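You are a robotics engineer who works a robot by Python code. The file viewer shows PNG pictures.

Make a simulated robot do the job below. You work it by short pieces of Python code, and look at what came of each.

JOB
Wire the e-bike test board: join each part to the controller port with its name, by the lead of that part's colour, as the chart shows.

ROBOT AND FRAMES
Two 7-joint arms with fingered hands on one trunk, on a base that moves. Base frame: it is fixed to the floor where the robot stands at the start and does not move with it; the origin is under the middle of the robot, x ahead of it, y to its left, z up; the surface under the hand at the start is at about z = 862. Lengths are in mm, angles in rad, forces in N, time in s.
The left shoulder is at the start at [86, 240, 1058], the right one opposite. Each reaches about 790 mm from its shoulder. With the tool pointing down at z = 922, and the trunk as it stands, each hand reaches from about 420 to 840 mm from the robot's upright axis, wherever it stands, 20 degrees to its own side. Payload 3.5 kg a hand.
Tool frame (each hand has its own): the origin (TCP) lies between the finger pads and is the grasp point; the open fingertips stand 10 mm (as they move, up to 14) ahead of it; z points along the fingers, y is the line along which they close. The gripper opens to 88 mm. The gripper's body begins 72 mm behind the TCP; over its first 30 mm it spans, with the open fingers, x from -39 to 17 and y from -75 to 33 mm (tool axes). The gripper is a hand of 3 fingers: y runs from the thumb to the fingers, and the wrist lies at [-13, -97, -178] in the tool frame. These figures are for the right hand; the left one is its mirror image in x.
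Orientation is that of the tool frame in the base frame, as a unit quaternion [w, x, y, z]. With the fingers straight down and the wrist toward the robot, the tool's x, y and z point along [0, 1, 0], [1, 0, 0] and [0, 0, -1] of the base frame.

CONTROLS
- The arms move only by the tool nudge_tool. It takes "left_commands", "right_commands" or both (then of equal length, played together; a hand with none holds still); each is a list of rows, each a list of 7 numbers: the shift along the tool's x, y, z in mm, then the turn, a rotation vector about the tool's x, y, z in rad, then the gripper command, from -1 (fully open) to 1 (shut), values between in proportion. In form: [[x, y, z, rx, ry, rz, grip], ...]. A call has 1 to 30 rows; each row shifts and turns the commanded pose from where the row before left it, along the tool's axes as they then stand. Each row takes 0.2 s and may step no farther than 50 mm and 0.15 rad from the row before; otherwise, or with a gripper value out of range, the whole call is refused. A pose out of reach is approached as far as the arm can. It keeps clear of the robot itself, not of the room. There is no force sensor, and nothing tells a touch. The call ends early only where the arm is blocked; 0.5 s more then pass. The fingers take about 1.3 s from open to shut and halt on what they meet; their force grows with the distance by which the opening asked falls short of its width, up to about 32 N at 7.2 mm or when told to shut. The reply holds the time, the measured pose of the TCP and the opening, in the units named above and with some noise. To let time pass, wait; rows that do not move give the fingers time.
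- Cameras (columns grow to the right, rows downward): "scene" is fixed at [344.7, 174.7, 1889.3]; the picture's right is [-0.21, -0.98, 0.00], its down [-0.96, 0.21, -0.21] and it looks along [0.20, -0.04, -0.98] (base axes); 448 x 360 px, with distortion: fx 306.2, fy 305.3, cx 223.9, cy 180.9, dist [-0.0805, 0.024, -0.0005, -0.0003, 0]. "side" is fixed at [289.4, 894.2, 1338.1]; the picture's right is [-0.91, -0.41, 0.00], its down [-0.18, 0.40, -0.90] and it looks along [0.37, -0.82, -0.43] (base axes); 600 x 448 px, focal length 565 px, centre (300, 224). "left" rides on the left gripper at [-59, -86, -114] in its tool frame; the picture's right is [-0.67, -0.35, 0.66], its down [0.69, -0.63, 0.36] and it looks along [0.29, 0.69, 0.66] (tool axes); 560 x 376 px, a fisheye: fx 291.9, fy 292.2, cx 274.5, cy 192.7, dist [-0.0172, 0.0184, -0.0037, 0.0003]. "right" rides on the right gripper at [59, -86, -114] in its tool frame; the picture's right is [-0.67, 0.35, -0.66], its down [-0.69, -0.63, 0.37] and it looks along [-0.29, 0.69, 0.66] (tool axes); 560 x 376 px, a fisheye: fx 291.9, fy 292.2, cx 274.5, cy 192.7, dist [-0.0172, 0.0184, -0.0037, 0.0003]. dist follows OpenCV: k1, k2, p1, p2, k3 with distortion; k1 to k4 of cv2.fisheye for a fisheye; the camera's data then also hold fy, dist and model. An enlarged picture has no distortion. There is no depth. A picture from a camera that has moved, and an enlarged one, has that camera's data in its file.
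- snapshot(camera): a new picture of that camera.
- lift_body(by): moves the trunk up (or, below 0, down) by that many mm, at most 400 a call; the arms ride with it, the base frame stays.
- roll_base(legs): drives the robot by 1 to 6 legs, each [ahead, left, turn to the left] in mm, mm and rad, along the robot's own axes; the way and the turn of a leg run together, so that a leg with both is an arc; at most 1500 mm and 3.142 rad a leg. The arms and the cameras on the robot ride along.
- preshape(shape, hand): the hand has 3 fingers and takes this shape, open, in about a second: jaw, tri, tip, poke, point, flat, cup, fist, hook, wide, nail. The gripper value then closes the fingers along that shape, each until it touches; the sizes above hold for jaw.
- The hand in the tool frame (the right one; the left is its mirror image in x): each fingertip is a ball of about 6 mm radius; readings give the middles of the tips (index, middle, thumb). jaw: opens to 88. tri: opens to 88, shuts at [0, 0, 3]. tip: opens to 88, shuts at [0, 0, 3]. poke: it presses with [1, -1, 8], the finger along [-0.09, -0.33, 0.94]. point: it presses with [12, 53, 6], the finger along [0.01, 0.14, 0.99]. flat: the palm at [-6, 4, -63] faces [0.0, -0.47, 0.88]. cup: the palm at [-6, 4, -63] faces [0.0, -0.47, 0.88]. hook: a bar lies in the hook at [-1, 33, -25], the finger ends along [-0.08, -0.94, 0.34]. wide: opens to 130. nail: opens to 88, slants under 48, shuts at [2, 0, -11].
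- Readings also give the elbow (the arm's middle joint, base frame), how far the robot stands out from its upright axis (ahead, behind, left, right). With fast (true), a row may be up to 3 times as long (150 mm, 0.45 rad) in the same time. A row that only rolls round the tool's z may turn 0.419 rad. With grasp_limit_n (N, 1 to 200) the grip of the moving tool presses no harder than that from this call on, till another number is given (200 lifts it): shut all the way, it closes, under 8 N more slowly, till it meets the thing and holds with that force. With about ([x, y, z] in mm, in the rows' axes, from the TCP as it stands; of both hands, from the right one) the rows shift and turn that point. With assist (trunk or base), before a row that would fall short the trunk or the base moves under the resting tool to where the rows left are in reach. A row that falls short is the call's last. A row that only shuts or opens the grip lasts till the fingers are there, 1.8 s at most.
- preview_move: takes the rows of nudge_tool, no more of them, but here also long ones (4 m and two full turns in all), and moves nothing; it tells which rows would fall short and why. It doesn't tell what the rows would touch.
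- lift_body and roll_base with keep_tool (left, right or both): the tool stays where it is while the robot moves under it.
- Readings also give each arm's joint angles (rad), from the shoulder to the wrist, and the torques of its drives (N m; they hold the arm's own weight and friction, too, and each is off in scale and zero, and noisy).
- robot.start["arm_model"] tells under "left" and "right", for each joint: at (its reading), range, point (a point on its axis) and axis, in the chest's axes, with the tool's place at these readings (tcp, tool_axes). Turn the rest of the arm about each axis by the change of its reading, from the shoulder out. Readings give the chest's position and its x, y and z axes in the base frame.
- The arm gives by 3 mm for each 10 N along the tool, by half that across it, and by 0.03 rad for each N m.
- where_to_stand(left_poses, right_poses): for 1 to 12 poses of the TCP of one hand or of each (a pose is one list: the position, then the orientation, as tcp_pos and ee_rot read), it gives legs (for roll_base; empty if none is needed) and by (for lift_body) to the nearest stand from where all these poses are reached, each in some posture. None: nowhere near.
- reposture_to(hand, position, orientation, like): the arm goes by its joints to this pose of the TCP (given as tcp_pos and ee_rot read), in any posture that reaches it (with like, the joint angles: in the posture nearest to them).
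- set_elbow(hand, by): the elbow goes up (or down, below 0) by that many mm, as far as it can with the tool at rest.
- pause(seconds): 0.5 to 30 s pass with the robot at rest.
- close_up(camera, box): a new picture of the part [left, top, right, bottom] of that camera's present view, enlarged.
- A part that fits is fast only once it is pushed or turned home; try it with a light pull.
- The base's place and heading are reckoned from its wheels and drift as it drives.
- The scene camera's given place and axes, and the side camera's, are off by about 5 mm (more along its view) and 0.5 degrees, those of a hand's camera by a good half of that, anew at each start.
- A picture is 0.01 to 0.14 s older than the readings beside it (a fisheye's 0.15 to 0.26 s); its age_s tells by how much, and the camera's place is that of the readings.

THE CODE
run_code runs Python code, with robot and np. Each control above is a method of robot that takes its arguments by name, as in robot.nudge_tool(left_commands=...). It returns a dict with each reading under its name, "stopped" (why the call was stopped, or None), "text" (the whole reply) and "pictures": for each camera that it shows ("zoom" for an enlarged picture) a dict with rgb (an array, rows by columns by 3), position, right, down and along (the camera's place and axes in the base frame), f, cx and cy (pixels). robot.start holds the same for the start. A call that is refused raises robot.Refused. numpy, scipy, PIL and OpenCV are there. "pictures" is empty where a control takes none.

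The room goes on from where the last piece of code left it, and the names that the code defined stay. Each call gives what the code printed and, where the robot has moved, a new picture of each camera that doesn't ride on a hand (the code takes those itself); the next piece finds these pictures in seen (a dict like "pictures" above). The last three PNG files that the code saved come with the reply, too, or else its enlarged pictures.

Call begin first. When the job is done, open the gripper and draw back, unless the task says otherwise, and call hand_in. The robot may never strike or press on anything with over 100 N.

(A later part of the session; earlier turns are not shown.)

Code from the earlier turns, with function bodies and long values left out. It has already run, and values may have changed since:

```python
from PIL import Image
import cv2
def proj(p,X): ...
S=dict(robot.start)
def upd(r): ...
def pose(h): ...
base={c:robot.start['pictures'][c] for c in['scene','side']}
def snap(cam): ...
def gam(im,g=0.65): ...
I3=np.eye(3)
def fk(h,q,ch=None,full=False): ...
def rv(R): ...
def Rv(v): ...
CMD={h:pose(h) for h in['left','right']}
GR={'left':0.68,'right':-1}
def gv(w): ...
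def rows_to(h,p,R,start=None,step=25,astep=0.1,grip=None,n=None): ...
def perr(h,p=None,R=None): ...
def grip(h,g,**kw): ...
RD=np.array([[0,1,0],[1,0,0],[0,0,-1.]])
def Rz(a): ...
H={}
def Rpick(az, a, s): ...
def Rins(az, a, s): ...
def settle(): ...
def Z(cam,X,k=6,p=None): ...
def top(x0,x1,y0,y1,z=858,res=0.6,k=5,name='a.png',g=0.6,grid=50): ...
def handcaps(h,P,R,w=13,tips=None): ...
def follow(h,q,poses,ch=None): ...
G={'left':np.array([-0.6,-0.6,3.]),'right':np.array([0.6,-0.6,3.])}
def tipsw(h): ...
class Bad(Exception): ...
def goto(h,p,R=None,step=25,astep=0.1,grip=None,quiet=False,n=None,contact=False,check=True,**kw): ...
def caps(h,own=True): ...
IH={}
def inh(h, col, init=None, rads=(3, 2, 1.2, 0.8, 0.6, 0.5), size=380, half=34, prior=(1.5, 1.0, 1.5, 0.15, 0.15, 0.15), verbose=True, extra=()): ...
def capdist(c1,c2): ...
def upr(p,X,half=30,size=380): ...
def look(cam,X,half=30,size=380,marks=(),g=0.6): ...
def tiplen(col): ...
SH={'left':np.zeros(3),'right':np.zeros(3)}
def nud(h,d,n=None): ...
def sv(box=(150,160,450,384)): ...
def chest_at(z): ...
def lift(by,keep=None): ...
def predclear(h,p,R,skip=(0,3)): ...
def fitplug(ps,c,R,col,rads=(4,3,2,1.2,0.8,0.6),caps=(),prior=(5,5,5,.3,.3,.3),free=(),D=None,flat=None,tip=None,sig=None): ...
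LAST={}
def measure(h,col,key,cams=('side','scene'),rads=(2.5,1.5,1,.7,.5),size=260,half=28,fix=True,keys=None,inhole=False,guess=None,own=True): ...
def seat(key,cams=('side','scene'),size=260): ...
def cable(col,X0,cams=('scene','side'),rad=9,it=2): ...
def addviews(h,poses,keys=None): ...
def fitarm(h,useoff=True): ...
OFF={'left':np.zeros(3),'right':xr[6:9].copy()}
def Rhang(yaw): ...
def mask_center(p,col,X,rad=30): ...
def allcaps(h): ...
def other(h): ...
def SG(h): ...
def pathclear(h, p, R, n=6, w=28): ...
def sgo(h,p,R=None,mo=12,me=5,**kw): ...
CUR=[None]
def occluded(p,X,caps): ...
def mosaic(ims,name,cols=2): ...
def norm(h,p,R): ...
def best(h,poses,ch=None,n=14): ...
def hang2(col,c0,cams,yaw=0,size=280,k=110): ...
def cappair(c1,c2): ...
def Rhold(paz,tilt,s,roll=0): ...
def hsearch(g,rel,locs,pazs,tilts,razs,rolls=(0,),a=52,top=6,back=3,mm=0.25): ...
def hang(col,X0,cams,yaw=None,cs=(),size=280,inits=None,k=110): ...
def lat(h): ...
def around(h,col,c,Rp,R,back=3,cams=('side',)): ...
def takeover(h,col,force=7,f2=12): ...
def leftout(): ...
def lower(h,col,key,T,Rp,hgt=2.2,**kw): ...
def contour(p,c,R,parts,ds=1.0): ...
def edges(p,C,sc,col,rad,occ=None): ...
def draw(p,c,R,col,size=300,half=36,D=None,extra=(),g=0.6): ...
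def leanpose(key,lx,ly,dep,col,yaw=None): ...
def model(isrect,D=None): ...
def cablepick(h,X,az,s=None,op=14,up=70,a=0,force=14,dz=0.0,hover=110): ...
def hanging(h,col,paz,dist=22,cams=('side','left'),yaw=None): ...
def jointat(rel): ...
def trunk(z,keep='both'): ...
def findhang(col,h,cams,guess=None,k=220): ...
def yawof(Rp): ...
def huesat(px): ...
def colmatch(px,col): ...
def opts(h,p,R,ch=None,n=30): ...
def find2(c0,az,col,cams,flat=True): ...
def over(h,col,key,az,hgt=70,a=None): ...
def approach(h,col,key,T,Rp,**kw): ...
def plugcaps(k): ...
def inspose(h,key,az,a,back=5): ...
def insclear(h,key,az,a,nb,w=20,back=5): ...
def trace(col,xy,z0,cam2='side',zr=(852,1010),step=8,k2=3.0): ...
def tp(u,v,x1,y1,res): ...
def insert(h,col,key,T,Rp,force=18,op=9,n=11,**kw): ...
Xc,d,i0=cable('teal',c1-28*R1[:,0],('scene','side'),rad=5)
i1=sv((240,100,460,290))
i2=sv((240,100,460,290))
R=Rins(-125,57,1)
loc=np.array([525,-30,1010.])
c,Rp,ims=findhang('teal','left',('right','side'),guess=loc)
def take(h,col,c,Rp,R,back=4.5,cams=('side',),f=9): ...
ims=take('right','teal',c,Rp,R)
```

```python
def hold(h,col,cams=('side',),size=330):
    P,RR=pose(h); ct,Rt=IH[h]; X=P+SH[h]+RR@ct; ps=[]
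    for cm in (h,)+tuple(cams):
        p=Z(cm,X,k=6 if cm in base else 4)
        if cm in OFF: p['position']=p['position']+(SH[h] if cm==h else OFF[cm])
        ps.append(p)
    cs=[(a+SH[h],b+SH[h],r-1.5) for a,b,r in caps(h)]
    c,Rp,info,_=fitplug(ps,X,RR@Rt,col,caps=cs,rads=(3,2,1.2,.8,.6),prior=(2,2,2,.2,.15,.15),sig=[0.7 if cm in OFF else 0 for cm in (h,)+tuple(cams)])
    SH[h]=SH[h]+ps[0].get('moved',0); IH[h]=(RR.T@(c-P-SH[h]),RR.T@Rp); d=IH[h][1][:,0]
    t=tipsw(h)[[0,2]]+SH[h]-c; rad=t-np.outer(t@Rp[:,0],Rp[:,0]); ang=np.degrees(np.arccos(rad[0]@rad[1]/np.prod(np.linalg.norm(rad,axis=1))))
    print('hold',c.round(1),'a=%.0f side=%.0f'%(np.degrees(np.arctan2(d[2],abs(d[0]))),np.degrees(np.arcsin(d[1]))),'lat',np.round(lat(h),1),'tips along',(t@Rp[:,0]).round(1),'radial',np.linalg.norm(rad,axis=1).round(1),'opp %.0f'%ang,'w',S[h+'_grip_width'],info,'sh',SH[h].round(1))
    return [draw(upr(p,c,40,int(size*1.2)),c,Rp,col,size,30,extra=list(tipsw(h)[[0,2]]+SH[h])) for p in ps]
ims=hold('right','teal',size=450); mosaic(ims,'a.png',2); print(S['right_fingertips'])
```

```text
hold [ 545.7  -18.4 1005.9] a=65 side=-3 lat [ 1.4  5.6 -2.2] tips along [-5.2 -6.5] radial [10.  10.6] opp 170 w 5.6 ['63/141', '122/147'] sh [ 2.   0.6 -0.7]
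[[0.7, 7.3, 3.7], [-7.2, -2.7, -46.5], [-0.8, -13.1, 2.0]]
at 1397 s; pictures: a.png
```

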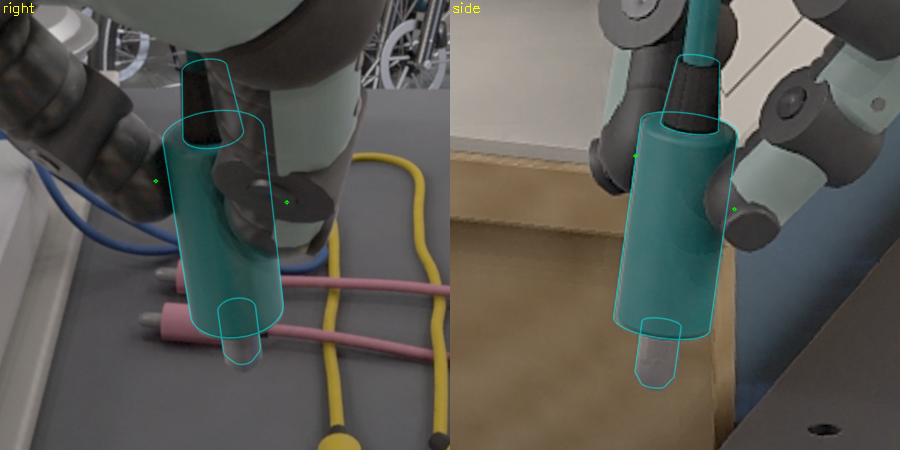

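```python
for az,ro in((55,120),(55,-120),(70,140),(70,-140),(40,-120),(40,120),(80,170),(80,-170)):
    Rh=Rpick(az,80,-1)
    ps=[((540,-90,1130),Rpick(55,55,-1)@Rz(ro/3)),((545,-70,1300),Rh@Rz(ro*2/3)),((545,30,1490),Rh@Rz(ro))]
    o=follow('right',S['right_joint angles'],ps); Rf=ps[-1][1]; pin=Rf@IH['right'][1][:,0]
    print(az,ro,[(round(float(x[0]),2),round(float(x[1]))) for x in o],o[-1][2].round(1),'pin',pin.round(2),'tool y',Rf[:,1].round(2))
ps=[((570,200,1300),Rpick(-20,70,1)),((570,230,1120),Rpick(-20,45,1)),((560,110,1010),Rpick(-20,25,1))]
print([(round(float(x[0]),2),round(float(x[1]))) for x in follow('left',S['left_joint angles'],ps)])
for az in(120,135,150,165,180): print(az,best('left',[(np.array([545,60,990.]),Rins(az,57,-1)),inspose('left','p_teal',az,57)])[0].round(2))
```

```text
55 120 [(1.06, 0), (0.8, 0), (0.67, 0)] [ 1.3  0.6 -0.6  1.8  0.4 -0.8  1.8] pin [0.21 0.98 0.01] tool y [ 0.5  -0.16  0.85]
55 -120 [(1.04, 0), (0.86, 0), (0.78, 0)] [ 2.2  0.8 -1.3  1.3 -1.8  1.4 -0.5] pin [0.82 0.57 0.09] tool y [ 0.32 -0.41 -0.85]
70 140 [(1.04, 0), (0.93, 0), (0.73, 0)] [ 1.5  0.8 -0.7  1.7  0.6 -0.7  2. ] pin [0.03 0.99 0.13] tool y [ 0.76 -0.16  0.63]
70 -140 [(1.02, 0), (0.93, 0), (0.9, 0)] [ 2.1  0.9 -1.2  1.4 -1.8  1.2 -0.9] pin [0.55 0.81 0.19] tool y [ 0.68 -0.37 -0.63]
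40 -120 [(1.04, 0), (0.73, 0), (0.66, 0)] [ 2.3  0.7 -1.5  1.3 -1.9  1.5 -0.2] pin [0.94 0.34 0.09] tool y [ 0.21 -0.48 -0.85]
40 120 [(1.06, 0), (0.61, 0), (0.55, 0)] [ 1.3  0.3 -0.4  1.8  0.2 -1.2  1.6] pin [0.46 0.89 0.01] tool y [ 0.44 -0.29  0.85]
80 170 [(0.99, 0), (0.92, 0), (0.69, 0)] [ 1.7  0.9 -1.   1.6  1.2 -0.6  2.3] pin [0.05 0.97 0.24] tool y [ 0.98 -0.14  0.17]
80 -170 [(1.01, 0), (0.87, 0), (0.84, 0)] [ 1.9  1.  -1.2  1.6 -2.   0.8 -1.1] pin [0.2  0.95 0.26] tool y [ 0.96 -0.2  -0.17]
[(0.62, 0), (0.62, 0), (0.7, 0)]
120 [0.68 0.71]
135 [0.79 0.6 ]
150 [0.91 0.48]
165 [1.05 0.38]
180 [0.92 0.31]
at 1397 s; pictures: none, as the robot has not moved
```

```python
def swap(col,look_=True):
    Rh=Rpick(70,80,-1)
    seq=[('left',(560,110,1400),Rpick(-20,75,1)),('right',(540,-80,1120),Rpick(55,55,-1)@Rz(-45)),
         ('left',(570,220,1270),Rpick(-20,65,1)),('right',(545,-80,1280),Rh@Rz(-95)),
         ('left',(570,210,1100),Rpick(-20,45,1)),('right',(545,-30,1410),Rh@Rz(-140)),
         ('left',(565,110,1030),Rpick(-20,25,1)),('right',(550,50,1465),Rh@Rz(-140))]
    ims=[]
    for i,(h,p,R) in enumerate(seq):
        d=np.linalg.norm(np.array(p)-pose(other(h))[0]); assert d<470,d
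        print(h,sgo(h,p,R,step=14,astep=0.08),round(d),S[h+'_grip_width'],end='; ')
    settle(); print(); print(S['left_joint angles'],S['right_joint angles'])
    return [look('right',pose('right')[0],50,330),look('side',pose('left')[0]+[0,0,40],110,330)]
ims=swap('teal'); mosaic(ims,'a.png',2)
```

```text
left (268.7, 344.3) 407 8.4; right (253.0, 62.5) 341 5.7; left (254.9, 264.9) 336 0.0; right (260.1, 92.1) 301 4.6; left (259.6, 182.5) 342 0.0; right (282.2, 189.5) 392 0.0; left (274.3, 139.1) 407 0.0; right (255.6, 309.7) 440 0.0; 
[1.152, 0.791, -1.068, 1.285, 2.244, -1.145, -1.272] [1.998, 0.833, -1.19, 1.485, -1.957, 1.169, -0.785]
at 1423 s; pictures: scene, side, a.png
```

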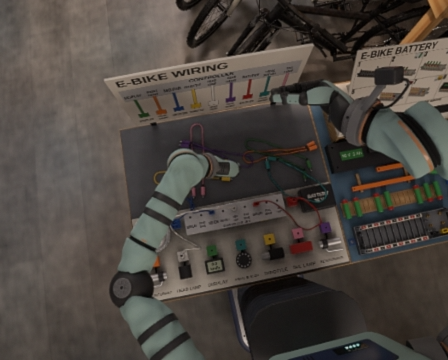

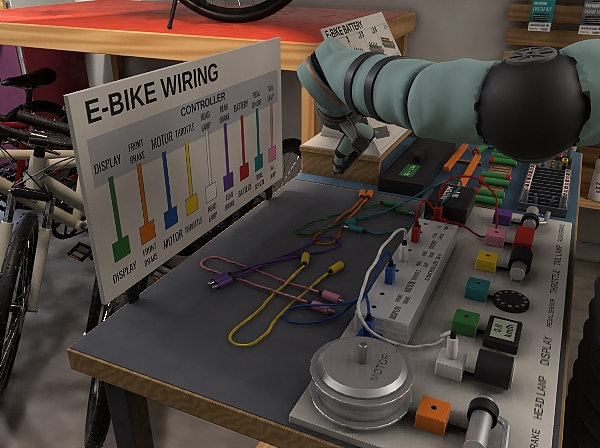

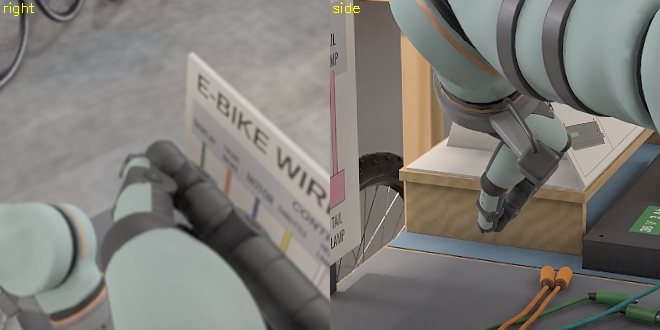

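```python
print(sgo('left',(540,350,1130),Rpick(10,20,1))); print(sgo('right',(450,-250,1400),Rpick(70,80,-1)@Rz(-70))); print(sgo('right',(380,-330,1250),Rins(-110,57,1)))
top(250,810,-330,170,z=870,res=0.55,k=5,name='a.png'); Image.fromarray(sv((290,150,530,330))).save('b.png')
```

```text
(272.1, 148.5)
(360.0, 274.6)
(361.7, 213.9)
at 1443 s; pictures: scene, side, a.png, b.png
```

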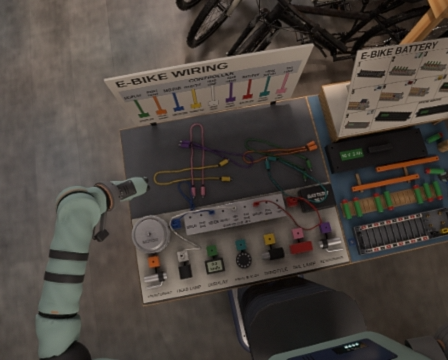

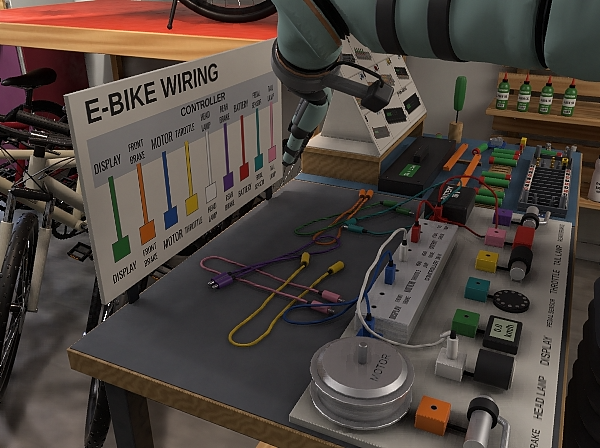

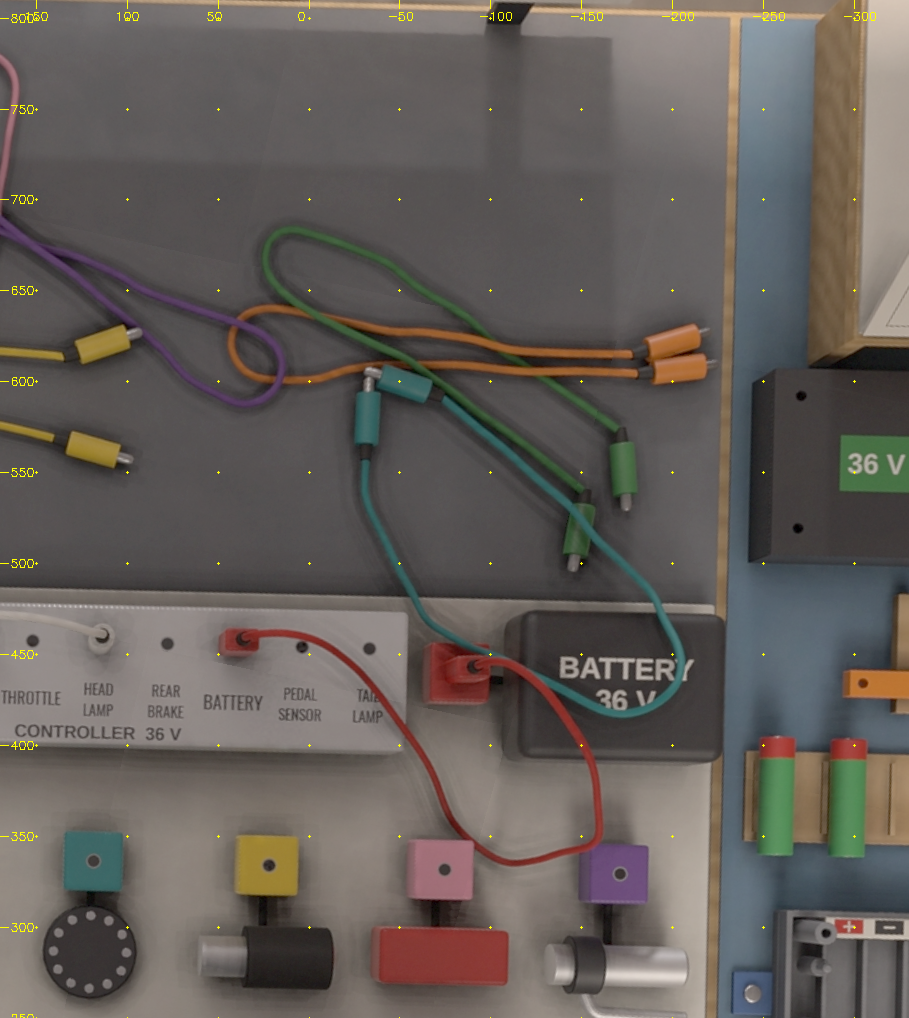

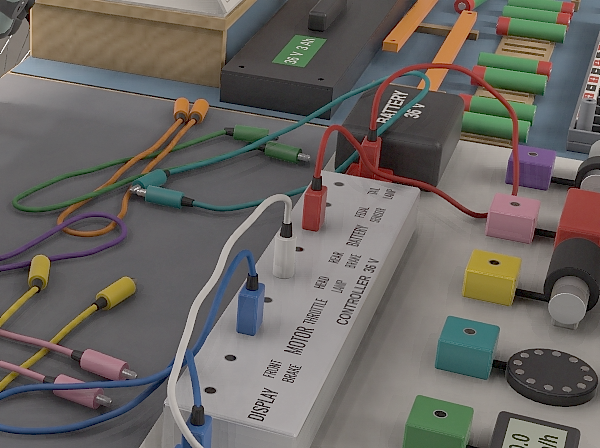

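```python
print(sgo('left',(540,300,1060),RD if False else Rpick(90,0,1)))
upd(robot.preshape(shape='tri',hand='left')); GR['left']=-1; ims=[]
for mm in(30,13,0):
    grip('left',gv(mm),grasp_limit_n=10); settle(); print(mm,S['left_grip_width'],S['left_fingertips'])
    P=pose('left')[0]
    if mm!=0: ims+=[look('side',P+[0,0,40],85,400),look('left',P,45,400)]
mosaic(ims,'a.png',4); print(S['left_joint angles'])
```

```text
(360.3, 166.2)
30 30.8 [[-6.8, 20.8, 2.7], [8.5, 19.9, 3.1], [-0.6, -22.4, 1.9]]
13 13.0 [[-7.5, 12.1, 3.5], [7.5, 11.3, 2.9], [0.3, -13.1, 3.0]]
0 0.0 [[-6.6, 3.8, 2.5], [8.0, 4.0, 2.2], [0.5, -0.2, 2.0]]
[1.29, 1.321, -1.389, 1.805, 1.332, -1.035, 1.297]
at 1457 s; pictures: scene, side, a.png
```

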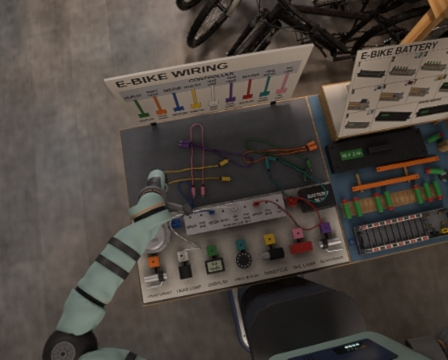

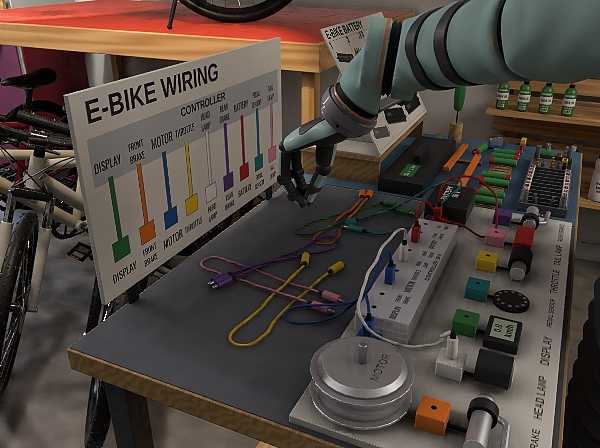

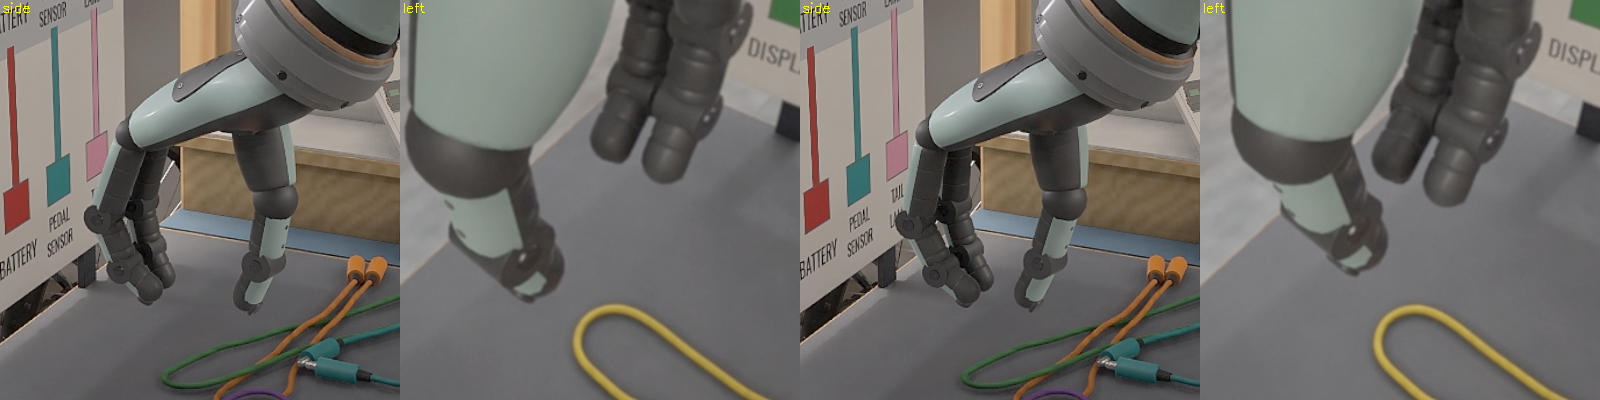

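```python
handcaps_tip=handcaps; SHAPE={'left':'tri','right':'tip'}
def handcaps(h,P,R,w=13,tips=None):
    cs=handcaps_tip(h,P,R,w,tips)
    if SHAPE[h]!='tri': return cs
    sg=1 if h=='left' else -1; o=(w-13)/2; T=lambda x,y,z:P+R@np.array([x*sg,y,z],float)
    it=T(-7.5,12+o,3); mt=T(7.5,11.5+o,3)
    if tips is not None: it=P+R@np.array(tips[0]); mt=P+R@np.array(tips[1]); o=(tips[0][1]+tips[1][1])/2-11.7
    ch=lambda t,x1,x2,x3:[(t,T(x1,25+o,-7),7),(T(x1,25+o,-7),T(x2,36+.6*o,-29),8),(T(x2,36+.6*o,-29),T(x3,29,-70),8.5)]
    return cs[:3]+ch(it,-8.5,-10,-14)+ch(mt,8.5,10,12)+cs[9:]
def shape(h,s): upd(robot.preshape(shape=s,hand=h)); SHAPE[h]=s; GR[h]=-1
grip('left',gv(13)); P=pose('left')[0]; ims=[]
for cm,half in(('side',85),('left',50),('scene',85)):
    p0=Z(cm,P+[0,0,25],k=2.5 if cm=='left' else 4); q=upr(p0,P+[0,0,25],half,450); im=gam(q,0.6).copy()
    for a_,b_,r in caps('left')[:11]:
        u=proj(q,[a_,b_]); cv2.line(im,tuple(u[0].astype(int)),tuple(u[1].astype(int)),(0,255,0),1)
    ims.append(im)
pts=[tp(u,v,810,170,0.55) for u,v in[(445,398),(500,445),(570,505),(620,560),(660,605),(680,660),(665,698),(620,715),(570,700),(500,660),(430,625),(385,545),(365,490)]]
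L,im=trace('teal',pts,870); print([(i,*L[i].round(0).tolist()) for i in range(0,len(L),3)]); mosaic(ims,'a.png',3); Image.fromarray(im).save('b.png')
```

```text
[(0, 595.0, -79.0, 853.0), (3, 578.0, -97.0, 857.0), (6, 562.0, -114.0, 860.0), (9, 545.0, -132.0, 865.0), (12, 527.0, -147.0, 874.0), (15, 507.0, -159.0, 885.0), (18, 487.0, -170.0, 899.0), (21, 467.0, -180.0, 911.0), (24, 444.0, -183.0, 925.0), (27, 422.0, -173.0, 934.0), (30, 413.0, -151.0, 938.0), (33, 416.0, -125.0, 952.0), (36, 426.0, -103.0, 957.0), (39, 436.0, -83.0, 960.0), (42, 447.0, -64.0, 958.0), (45, 458.0, -45.0, 955.0), (48, 479.0, -38.0, 938.0), (51, 501.0, -30.0, 924.0), (54, 526.0, -25.0, 909.0)]
at 1461 s; pictures: scene, side, a.png, b.png
```

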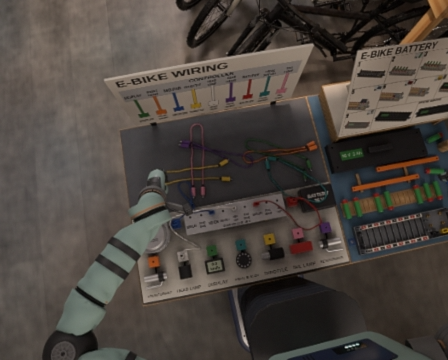

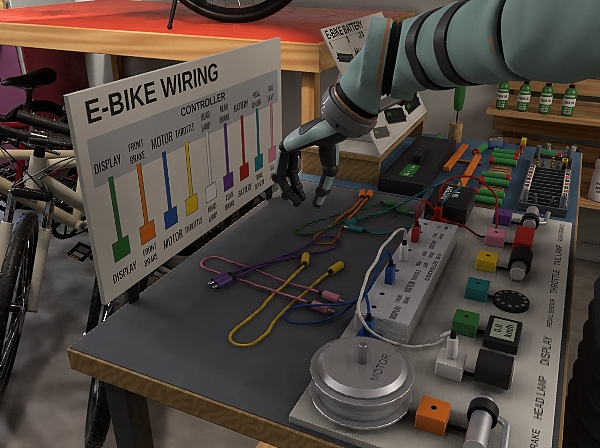

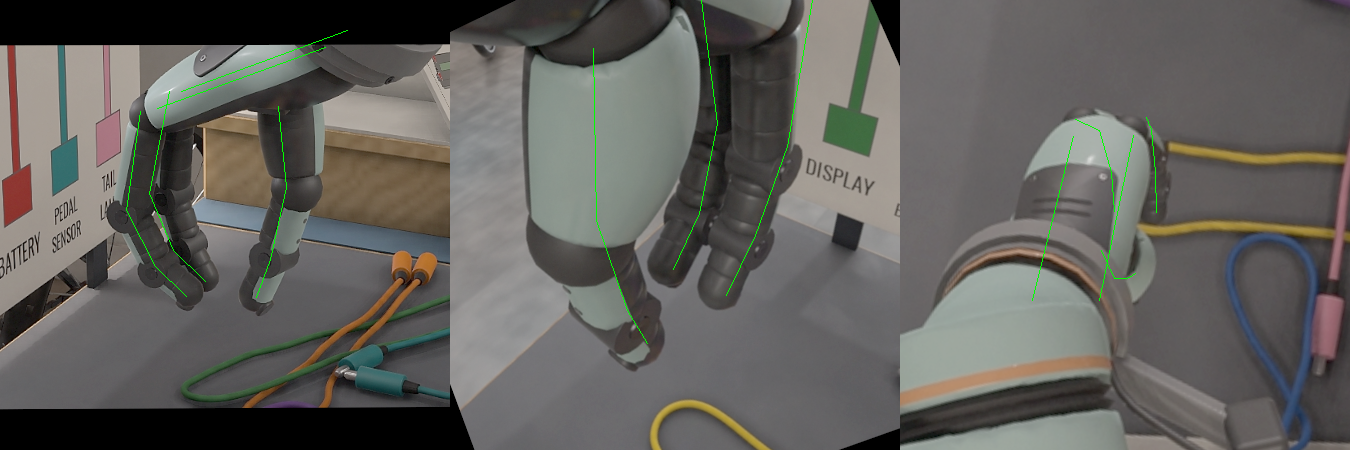

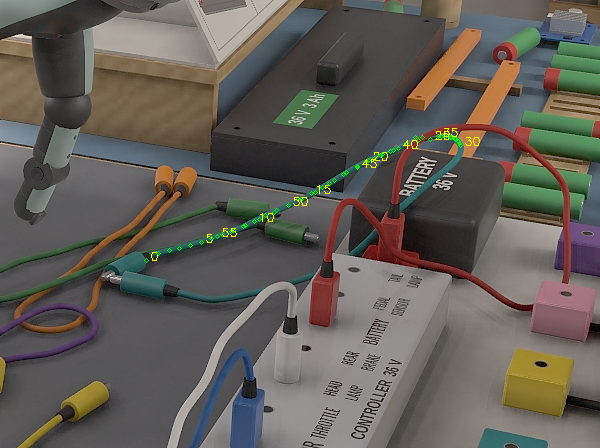

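```python
def cage(h,X,R,below=12,op=24,hover=55,force=8,cams=None):
    tg=np.array(X,float)+R[:,2]*below-R@G[h]-OFF[h]; grip(h,gv(op))
    print(sgo(h,tg-R[:,2]*hover,R),predclear(h,tg,R),S[h+'_joint angles'])
    goto(h,tg,R,step=8,quiet=True); settle(); i1=look(h,X,40,300)
    grip(h,1,grasp_limit_n=force); upd(robot.pause(seconds=1.0)); print('w',S[h+'_grip_width'])
    return [i1,look(h,X,40,300)]
X=L[17]; Rc=Rpick(-165,0,1); print(X,best('right',[(X,Rc),(np.array([560,-80,1290.]),Rhold(180,0,1,-60)),(np.array([560,-80,1290.]),Rhold(180,0,1,60))])[0])
print(sgo('right',(470,-200,1060),Rc))
ims=cage('right',X,Rc)
print(sgo('right',(520,-160,900),step=8,me=0)); print(sgo('right',(590,-140,960),Rpick(-175,0,1),step=8)); settle()
mosaic(ims+[look('right',pose('right')[0],40,300)],'a.png',3); Image.fromarray(sv((290,130,530,310))).save('b.png')
```

```text
[ 493.93 -166.7   894.  ] [ 1.02  1.04 -1.  ]
(361.0, 57.6)
(361.9, 14.1) ([(14.1, 'fore', 'poster'), (15.7, 'm', 'batt'), (16.2, 'm', 'batt')], 1.01, 0.0) [1.257, 0.848, -1.524, 1.216, -1.176, 1.218, 1.248]
w 0.2
Traceback (most recent call last):
  File "code195", line 10, in <module>
    print(sgo('right',(520,-160,900),step=8,me=0)); print(sgo('right',(590,-140,960),Rpick(-175,0,1),step=8)); settle()
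          ~~~^^^^^^^^^^^^^^^^^^^^^^^^^^^^^^^^^^^^
  File "code78", line 14, in sgo
    if dm<mo or em<me: raise Bad('path too near: other arm %s room %s'%(dm,em))
                       ^^^^^^^^^^^^^^^^^^^^^^^^^^^^^^^^^^^^^^^^^^^^^^^^^^^^^^^^
Bad: path too near: other arm 362.9 room -7.1
at 1474 s; pictures: scene, side, 3029_zoom.png, 3033_zoom.png
```

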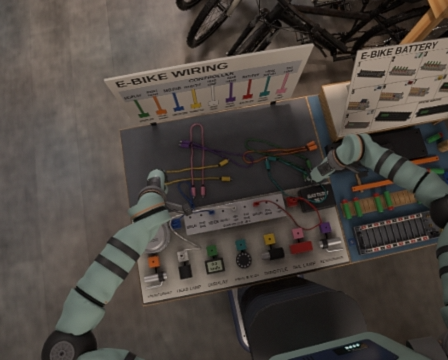

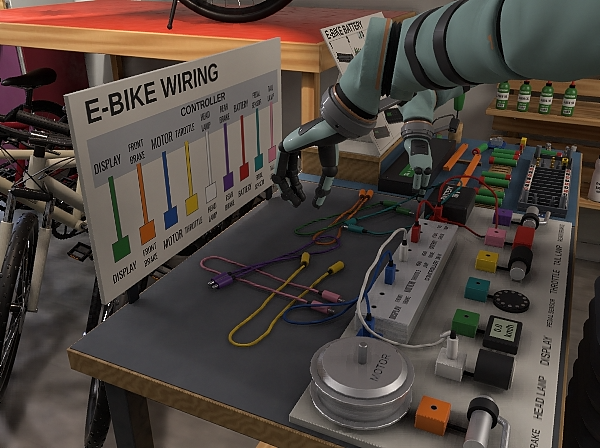

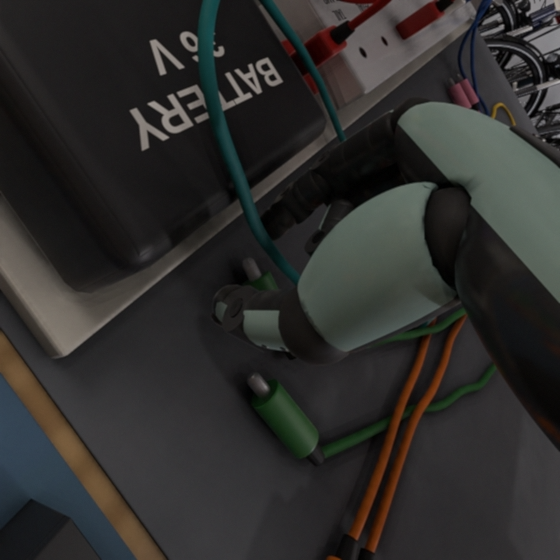

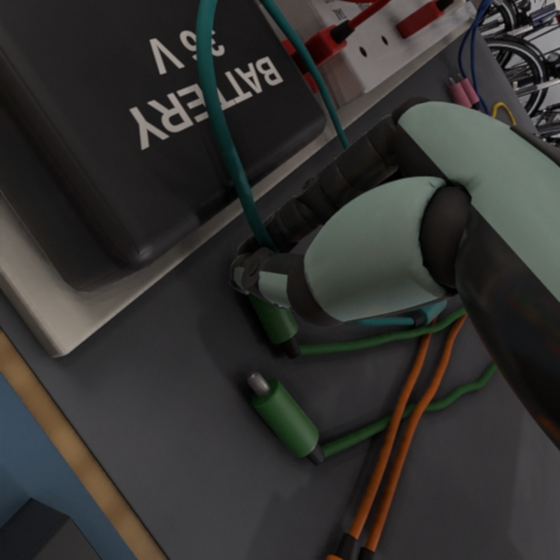

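```python
def carry(h,p,R=None,**kw):
    w=S[h+'_grip_width']; r=sgo(h,p,R,**kw)
    if w>3 and S[h+'_grip_width']<2: raise Bad('LOST from '+h)
    return r
print(sgo('right',(505,-145,915),Rpick(-175,0,1),step=8)); print(sgo('right',(560,-110,970),Rhold(180,0,1,-10),step=8)); settle(); i1=sv((290,130,530,310))
print(sgo('right',(580,-60,1100),Rhold(180,0,1,-40),step=10)); settle()
mosaic([i1,sv((260,80,500,260))],'a.png',2)
```

```text
(362.9, 15.0)
Traceback (most recent call last):
  File "code196", line 5, in <module>
    print(sgo('right',(505,-145,915),Rpick(-175,0,1),step=8)); print(sgo('right',(560,-110,970),Rhold(180,0,1,-10),step=8)); settle(); i1=sv((290,130,530,310))
                                                                     ~~~^^^^^^^^^^^^^^^^^^^^^^^^^^^^^^^^^^^^^^^^^^^^^^^^^^
  File "code78", line 14, in sgo
    if dm<mo or em<me: raise Bad('path too near: other arm %s room %s'%(dm,em))
                       ^^^^^^^^^^^^^^^^^^^^^^^^^^^^^^^^^^^^^^^^^^^^^^^^^^^^^^^^
Bad: path too near: other arm 343.7 room -5.6
at 1475 s; pictures: scene, side
```

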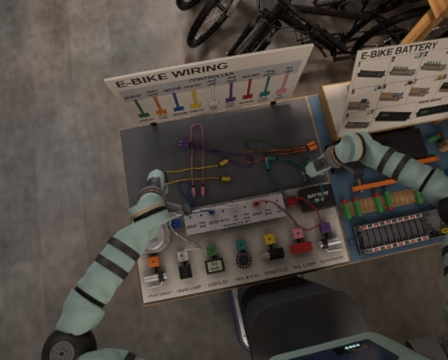

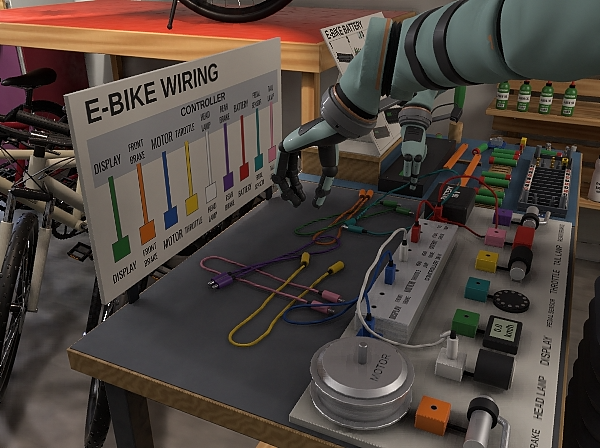

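```python
print(sgo('right',(525,-100,960),Rhold(180,0,1,0),step=8)); print(sgo('right',(555,-40,1020),Rhold(175,0,1,0),step=8)); settle(); i1=sv((290,130,530,310))
print(sgo('right',(560,0,1130),Rhold(175,0,1,-35),step=10)); settle()
mosaic([i1,sv((260,80,500,260))],'a.png',2); print(S['right_joint angles'])
```

```text
(320.5, 26.6)
(252.9, 54.2)
(221.1, 73.2)
[1.255, 0.684, -1.091, 1.173, -0.874, 0.963, 1.592]
at 1484 s; pictures: scene, side, a.png
```

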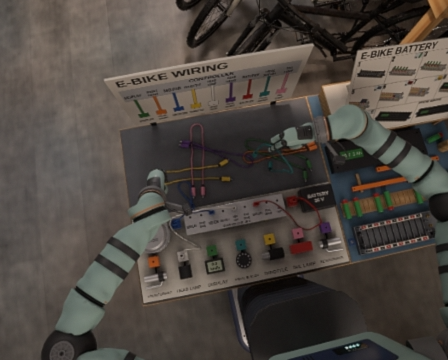

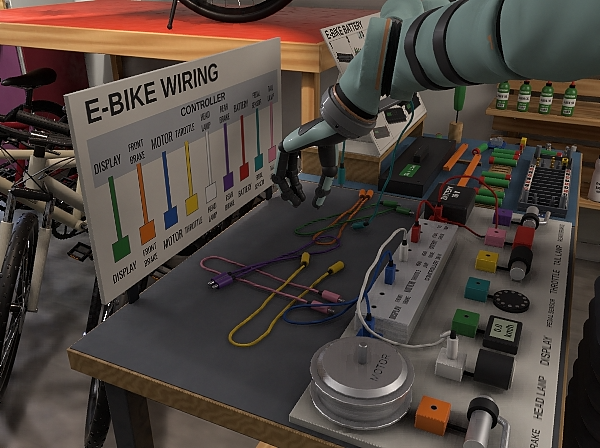

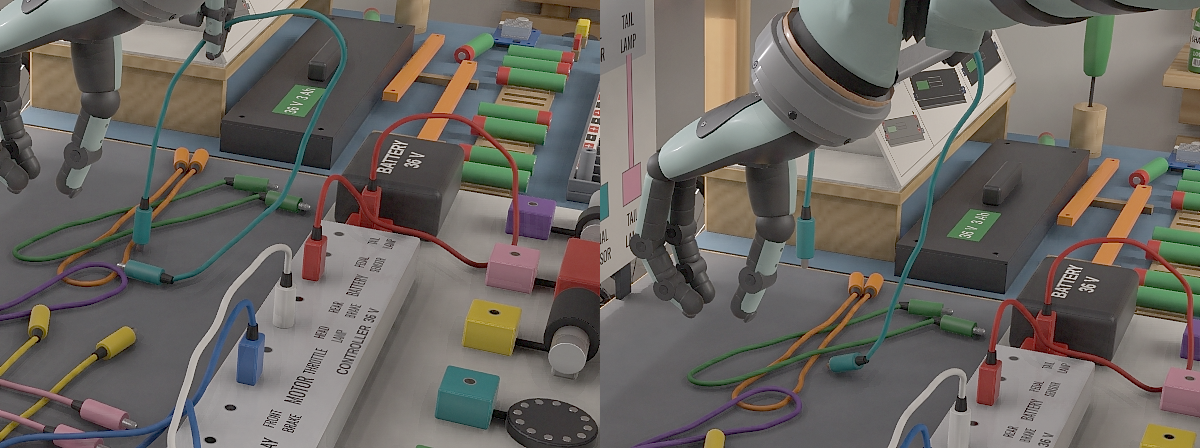

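```python
print(sgo('right',(570,30,1290),Rhold(175,0,1,-60),step=7)); print(S['right_joint angles'])
grip('left',gv(26)); R=Rins(160,72,-1)
print(sgo('left',(500,220,1060),Rpick(20,10,1))); print(sgo('left',(460,100,1040),R)); upd(robot.set_elbow(hand='left',by=60)); print(S['left_joint angles'],S['left_elbow']); upd(robot.pause(seconds=5))
Image.fromarray(gam(snap('left'),0.6)).save('b.png')
c,Rp,ims=findhang('teal','right',('left','side'),guess=(530,20,1000)); mosaic(ims,'a.png',3)
```

```text
(215.2, 80.7)
[1.278, 0.613, -0.808, 1.138, -0.66, 0.955, 1.527]
(213.4, 114.2)
(160.2, 85.8)
[1.41, 1.021, -1.562, 1.749, 2.33, -0.766, -1.166] [280.7, 415.7, 1310.0]
hang [540.   22.8 981.3] lean [ 0.5 -0.5] yaw 0.0 ['12/144', '113/141'] [array([-0.5, -2.9,  3.1])]
at 1506 s; pictures: scene, side, b.png, a.png
```

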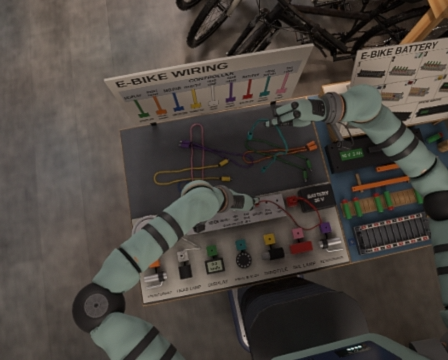

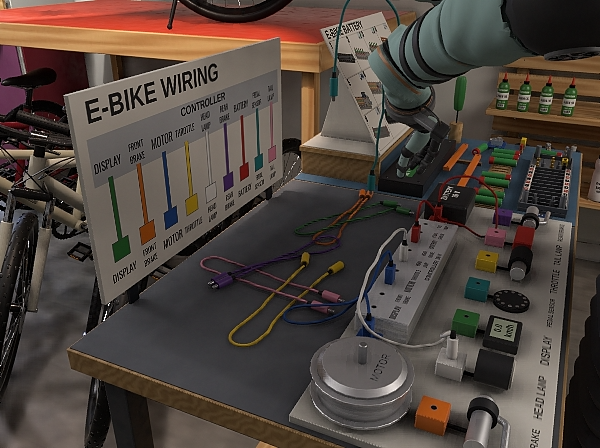

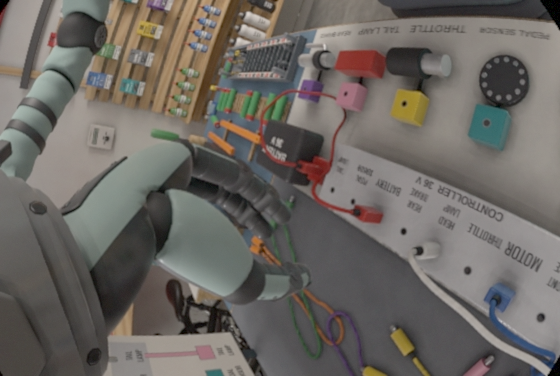

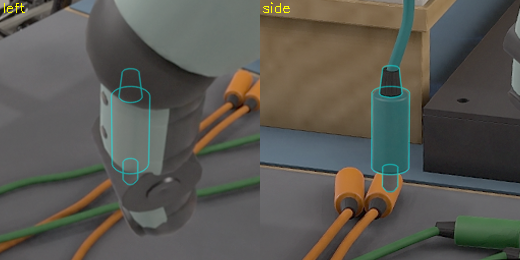

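```python
c,Rp,ims=findhang('teal','right',('side','scene','right'),guess=c); mosaic(ims,'a.png',3)
```

```text
rough [543.5   7.6 973.4] [1.1 1.1]
hang [545.4   4.5 973.9] lean [0.3 0.3] yaw 0.0 ['114/142', '64/101', '0/6854'] [array([0., 0., 0.])]
at 1506 s; pictures: a.png
```

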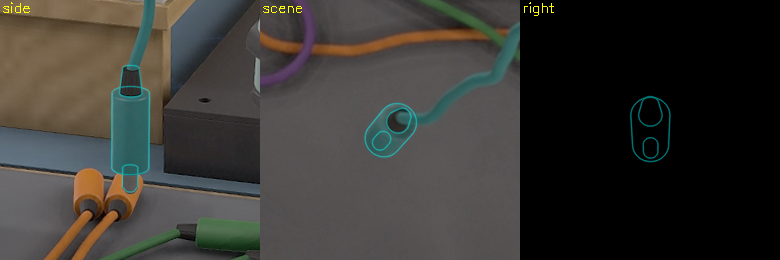

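```python
G0=dict(G); G['left']=np.array([0.4,0.8,3.]); R=Rins(160,68,-1); LAST['moved']={}
ims=take('left','teal',c,Rp,R,back=5,cams=('side','scene'),f=12); print(S['left_fingertips']); mosaic(ims,'a.png',5)
```

```text
(121.8, 61.9)
hang [543.5   7.4 973.8] lean [-0.9  1.7] yaw 0.0 ['46/143', '30/144', '13/104'] [array([ 0.9,  0.6, -0. ])]
clear (109.9, 94.1)
fine [2.3, 0.6] [ 0.28 -0.11  0.5 ] cmd off [ 0.17  0.98 -1.28]
lat [-0.1  5.5  0. ] [-0.3  0.  -0.5]
in tool [-1.6  1.4  8.7] a=77.7 side=-4.2 tip [-6.3 -0.3 30.5] ['65/134'] w 5.9 | world dir [ 0.18  0.   -0.98]
w 5.7 5.9 lat [-0.7  5.9  0.6]
[[-6.5, 7.6, 2.0], [6.8, 10.7, 3.0], [-0.6, -8.0, 1.6]]
at 1517 s; pictures: scene, side, a.png
```

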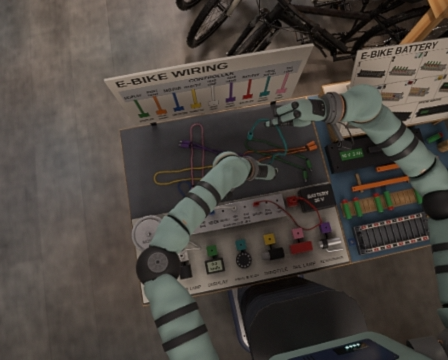

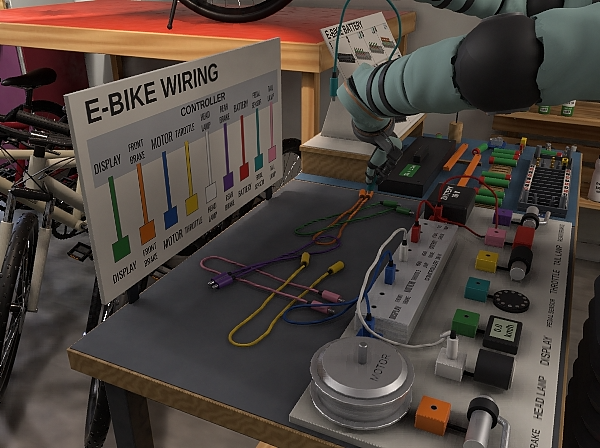

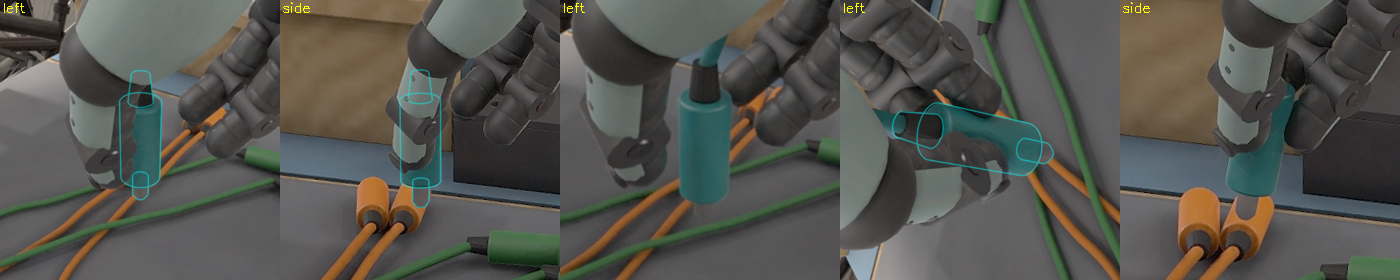

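```python
def Rvert(h,az):
    R=Rpick(az,0,1); d=R@IH[h][1][:,0]; w=np.cross(d,[0,0,-1.]); n=np.linalg.norm(w)
    return (Rv(w/n*np.arccos(np.clip(-d[2],-1,1))) if n>1e-6 else I3)@R
def tippose(h,col,X,az):
    R=Rvert(h,az); ct,Rt=IH[h]; return np.array(X,float)-SH[h]-R@(ct+tiplen(col)*Rt[:,0]),R
azs=[0,20,40,60,80,100]
for tz in(1275,1185,1120):
    print(tz,best('left',[tippose('left','teal',H['c_teal']-[0,0,8],az) for az in azs],chest_at(tz))[0].round(2), best('right',[(np.array([540,-40,1170.]),Rhold(175,0,1,-60))],chest_at(tz))[0].round(2))
print([round(capdist(handcaps('left',*tippose('left','teal',H['c_teal']-[0,0,8],az),18),plugcaps('c_red'))) for az in azs])
```

```text
1275 [0.93 0.8  0.73 0.73 0.8  0.66] [1.19]
1185 [0.66 0.53 0.47 0.48 0.56 0.38] [1.05]
1120 [0.5  0.37 0.32 0.33 0.42 0.31] [0.92]
[1, 6, 11, 17, 18, 13]
at 1517 s; pictures: none, as the robot has not moved
```

```python
print(sgo('right',(585,50,1230),step=8))
p,R=tippose('left','teal',(520,8,935),20); print(carry('left',p,R,step=8,astep=0.06))
print(sgo('right',(555,60,1180),step=8))
p,R=tippose('left','teal',(505,8,908),65); print(carry('left',p,R,step=8,astep=0.06),S['left_joint angles']); settle()
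i0=hold('left','teal',cams=('side',),size=260)
p,R=tippose('left','teal',H['c_teal']+[0,0,11],65); print(carry('left',p,R,step=5,me=-5)); settle(); CUR[0]='c_teal'
T,Rp,ims=measure('left','teal','c_teal',cams=('side',)); mosaic(i0+ims+[look('left',H['c_teal']+[0,0,20],70,260)],'a.png',5); Image.fromarray(sv((330,130,510,265))).save('b.png')
```

```text
(60.2, 91.0)
(70.6, 81.2)
(51.9, 86.0)
Traceback (most recent call last):
  File "code202", line 4, in <module>
    p,R=tippose('left','teal',(505,8,908),65); print(carry('left',p,R,step=8,astep=0.06),S['left_joint angles']); settle()
                                                     ~~~~~^^^^^^^^^^^^^^^^^^^^^^^^^^^^^^
  File "code196", line 2, in carry
    w=S[h+'_grip_width']; r=sgo(h,p,R,**kw)
                            ~~~^^^^^^^^^^^^
  File "code78", line 15, in sgo
    goto(h,p,R,quiet=True,**kw); return dm,em
    ~~~~^^^^^^^^^^^^^^^^^^^^^^^
  File "code20", line 11, in goto
    if not t.startswith('every row'): raise Bad(t)
                                      ^^^^^^^^^^^^
Bad: left hand would fall short: row 8, 10, 12, 14 (row 8: joint 3, 5 at its end (1 is at the shoulder); short by 3.0 mm and 0.07 rad; another posture of the arm reaches the last pose; with assist the robot looks for a place from which the rows are in reach)
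left fingertips at the last pose, as now bent (base frame): [[507.0, -4.0, 936.0], [515.0, 9.0, 939.0], [496.0, 9.0, 936.0]]
at 1526 s; pictures: scene, side
```

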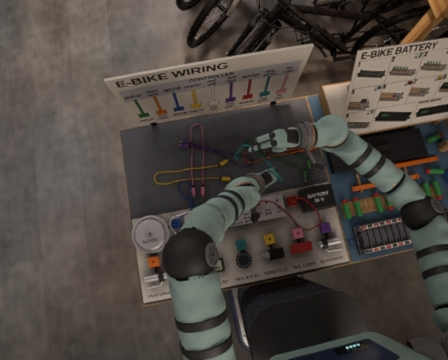

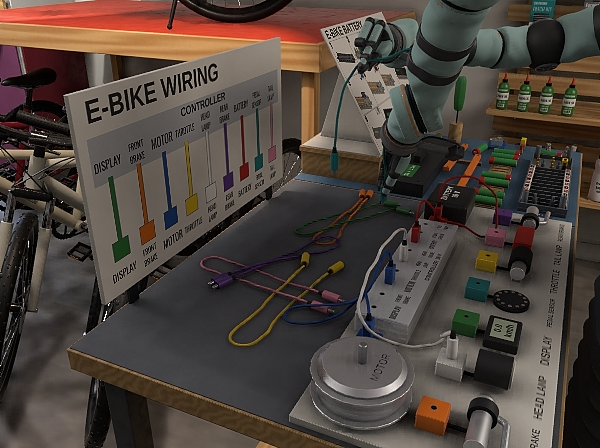

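```python
print(S['left_joint angles'],S['left_elbow'])
upd(robot.set_elbow(hand='left',by=-150)); print(S['left_joint angles'],S['left_elbow'],S['left_grip_width'],perr('left'))
p,R=tippose('left','teal',(505,8,908),65); print(robot.preview_move(left_commands=rows_to('left',p,R,step=8,astep=0.06))['text'][:200]); print(best('left',[pose('left'),(p,R)]))
```

```text
[1.866, 0.438, -2.37, 1.525, 2.143, 0.183, -0.37] [335.2, 233.5, 1363.9]
[1.829, 0.476, -2.304, 1.531, 2.391, 0.134, -0.653] [337.8, 246.9, 1359.0] 5.9 (array([-0.67, -2.49,  0.03]), array([-0.01, -0.01,  0.  ]))
left hand would fall short: row 8, 10, 12, 14 (row 8: joint 3, 5 at its end (1 is at the shoulder); short by 3.0 mm and 0.07 rad; another posture of the arm reaches the last pose; with assist the robo
(array([1.  , 0.82]), array([[ 1.07,  0.61, -1.18,  1.52,  1.31, -0.84,  0.06],
       [ 0.94,  0.42, -1.13,  1.61,  0.74, -1.48,  1.28]]))
at 1528 s; pictures: scene, side
```

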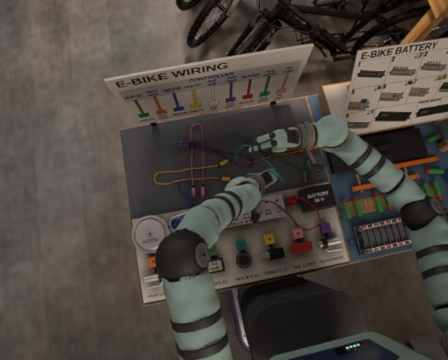

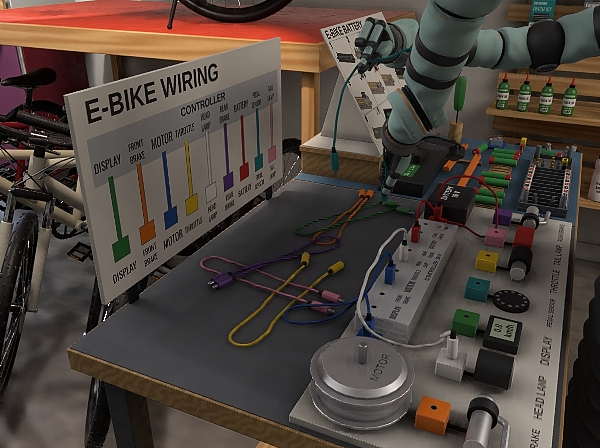

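```python
def unflip(h,d=0.55,drop=-160):
    q=np.array(S[h+'_joint angles']); q2=q.copy(); q2[5]=-d if h=='left' else d
    p1,R1=fk(h,q); p2,R2=fk(h,q2); R=R2@R1.T@CMD[h][1]; print('tilt',np.degrees(rv(R2@R1.T)).round(0),(p2-p1).round(0))
    return R,p2-p1
R,dp=unflip('left'); print(pathclear('left',CMD['left'][0]+0.3*dp,R),R[:,2].round(2))
```

```text
tilt [ 30.  14. -22.] [-66.  88. -35.]
(-6.6, 45.4) [ 0.08  0.44 -0.89]
at 1528 s; pictures: none, as the robot has not moved
```

```python
print(sgo('right',(590,50,1215),step=8)); print(carry('left',(520,30,1010),step=8)); print(sgo('right',(615,40,1270),step=8)); print(S['left_joint angles'])
R,dp=unflip('left',0.45); print(carry('left',(515,45,1015),R,step=8,astep=0.05),S['left_joint angles'],S['left_elbow'])
upd(robot.set_elbow(hand='left',by=-170)); print(S['left_joint angles'],S['left_elbow'],S['left_grip_width'])
```

```text
(60.2, 83.4)
(84.5, 86.1)
(91.2, 87.5)
[1.906, 0.597, -2.279, 1.621, 2.374, 0.059, -0.62]
tilt [ 23.  10. -16.] [-50.  64. -32.]
(68.1, 82.7) [1.827, 0.524, -2.056, 1.344, 2.442, -0.759, -0.559] [333.0, 256.7, 1368.2]
[1.159, 0.473, -0.934, 1.344, 1.74, -1.663, -0.108] [317.8, 295.7, 1188.0] 5.9
at 1543 s; pictures: scene, side
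```

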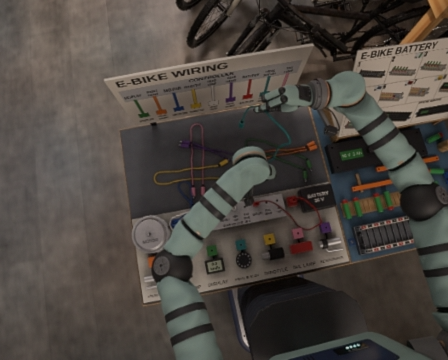

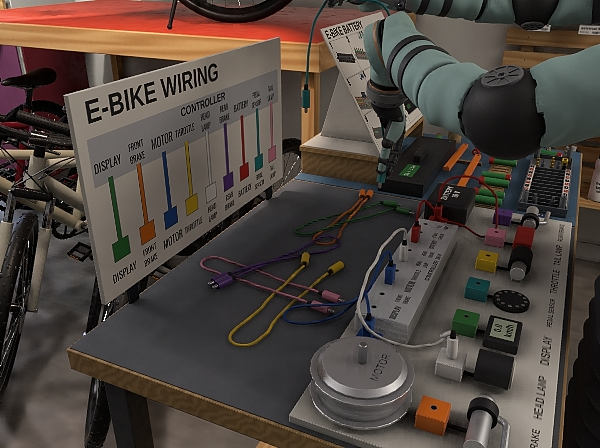

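```python
p,R=tippose('left','teal',(515,15,975),65); print(carry('left',p,R,step=8,astep=0.06),S['left_joint angles'])
print(sgo('right',(585,50,1215),step=8))
p,R=tippose('left','teal',(510,8,935),65); print(carry('left',p,R,step=8,astep=0.06))
print(sgo('right',(555,55,1175),step=8))
p,R=tippose('left','teal',(500,8,908),65); print(carry('left',p,R,step=8,astep=0.06),S['left_joint angles']); settle()
i0=hold('left','teal',cams=('side',),size=260)
p,R=tippose('left','teal',H['c_teal']+[0,0,11],65); print(carry('left',p,R,step=5,me=-5)); settle(); CUR[0]='c_teal'
T,Rp,ims=measure('left','teal','c_teal',cams=('side',)); mosaic(i0+ims+[look('left',H['c_teal']+[0,0,20],70,260)],'a.png',5); Image.fromarray(sv((330,130,510,265))).save('b.png')
```

```text
(85.5, 85.8) [0.953, 0.424, -0.948, 1.712, 0.881, -1.677, 1.236]
(86.7, 83.8)
(90.7, 76.0)
(66.5, 81.8)
(71.4, 51.3) [0.855, 0.382, -1.037, 1.641, 0.696, -1.531, 1.232]
hold [502.7   8.2 933.2] a=87 side=-0 lat [1.9 3.4 1.2] tips along [-4.1 -4.9] radial [10.2  9.5] opp 105 w 7.3 ['57/127', '65/144'] sh [ 0.5  0.  -0.8]
(89.6, 25.7)
tip [ 1.7 -3.7 10.3] lean [-3.2  0.9] 61/130 73/144 a=86 ct [1.6 3.4 7.9] sh [ 0.3 -0.6  0.5][2] w 5.7 err [ 2.1 -2.5 -0.5] tq 14.9
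at 1561 s; pictures: scene, side, a.png, b.png
```

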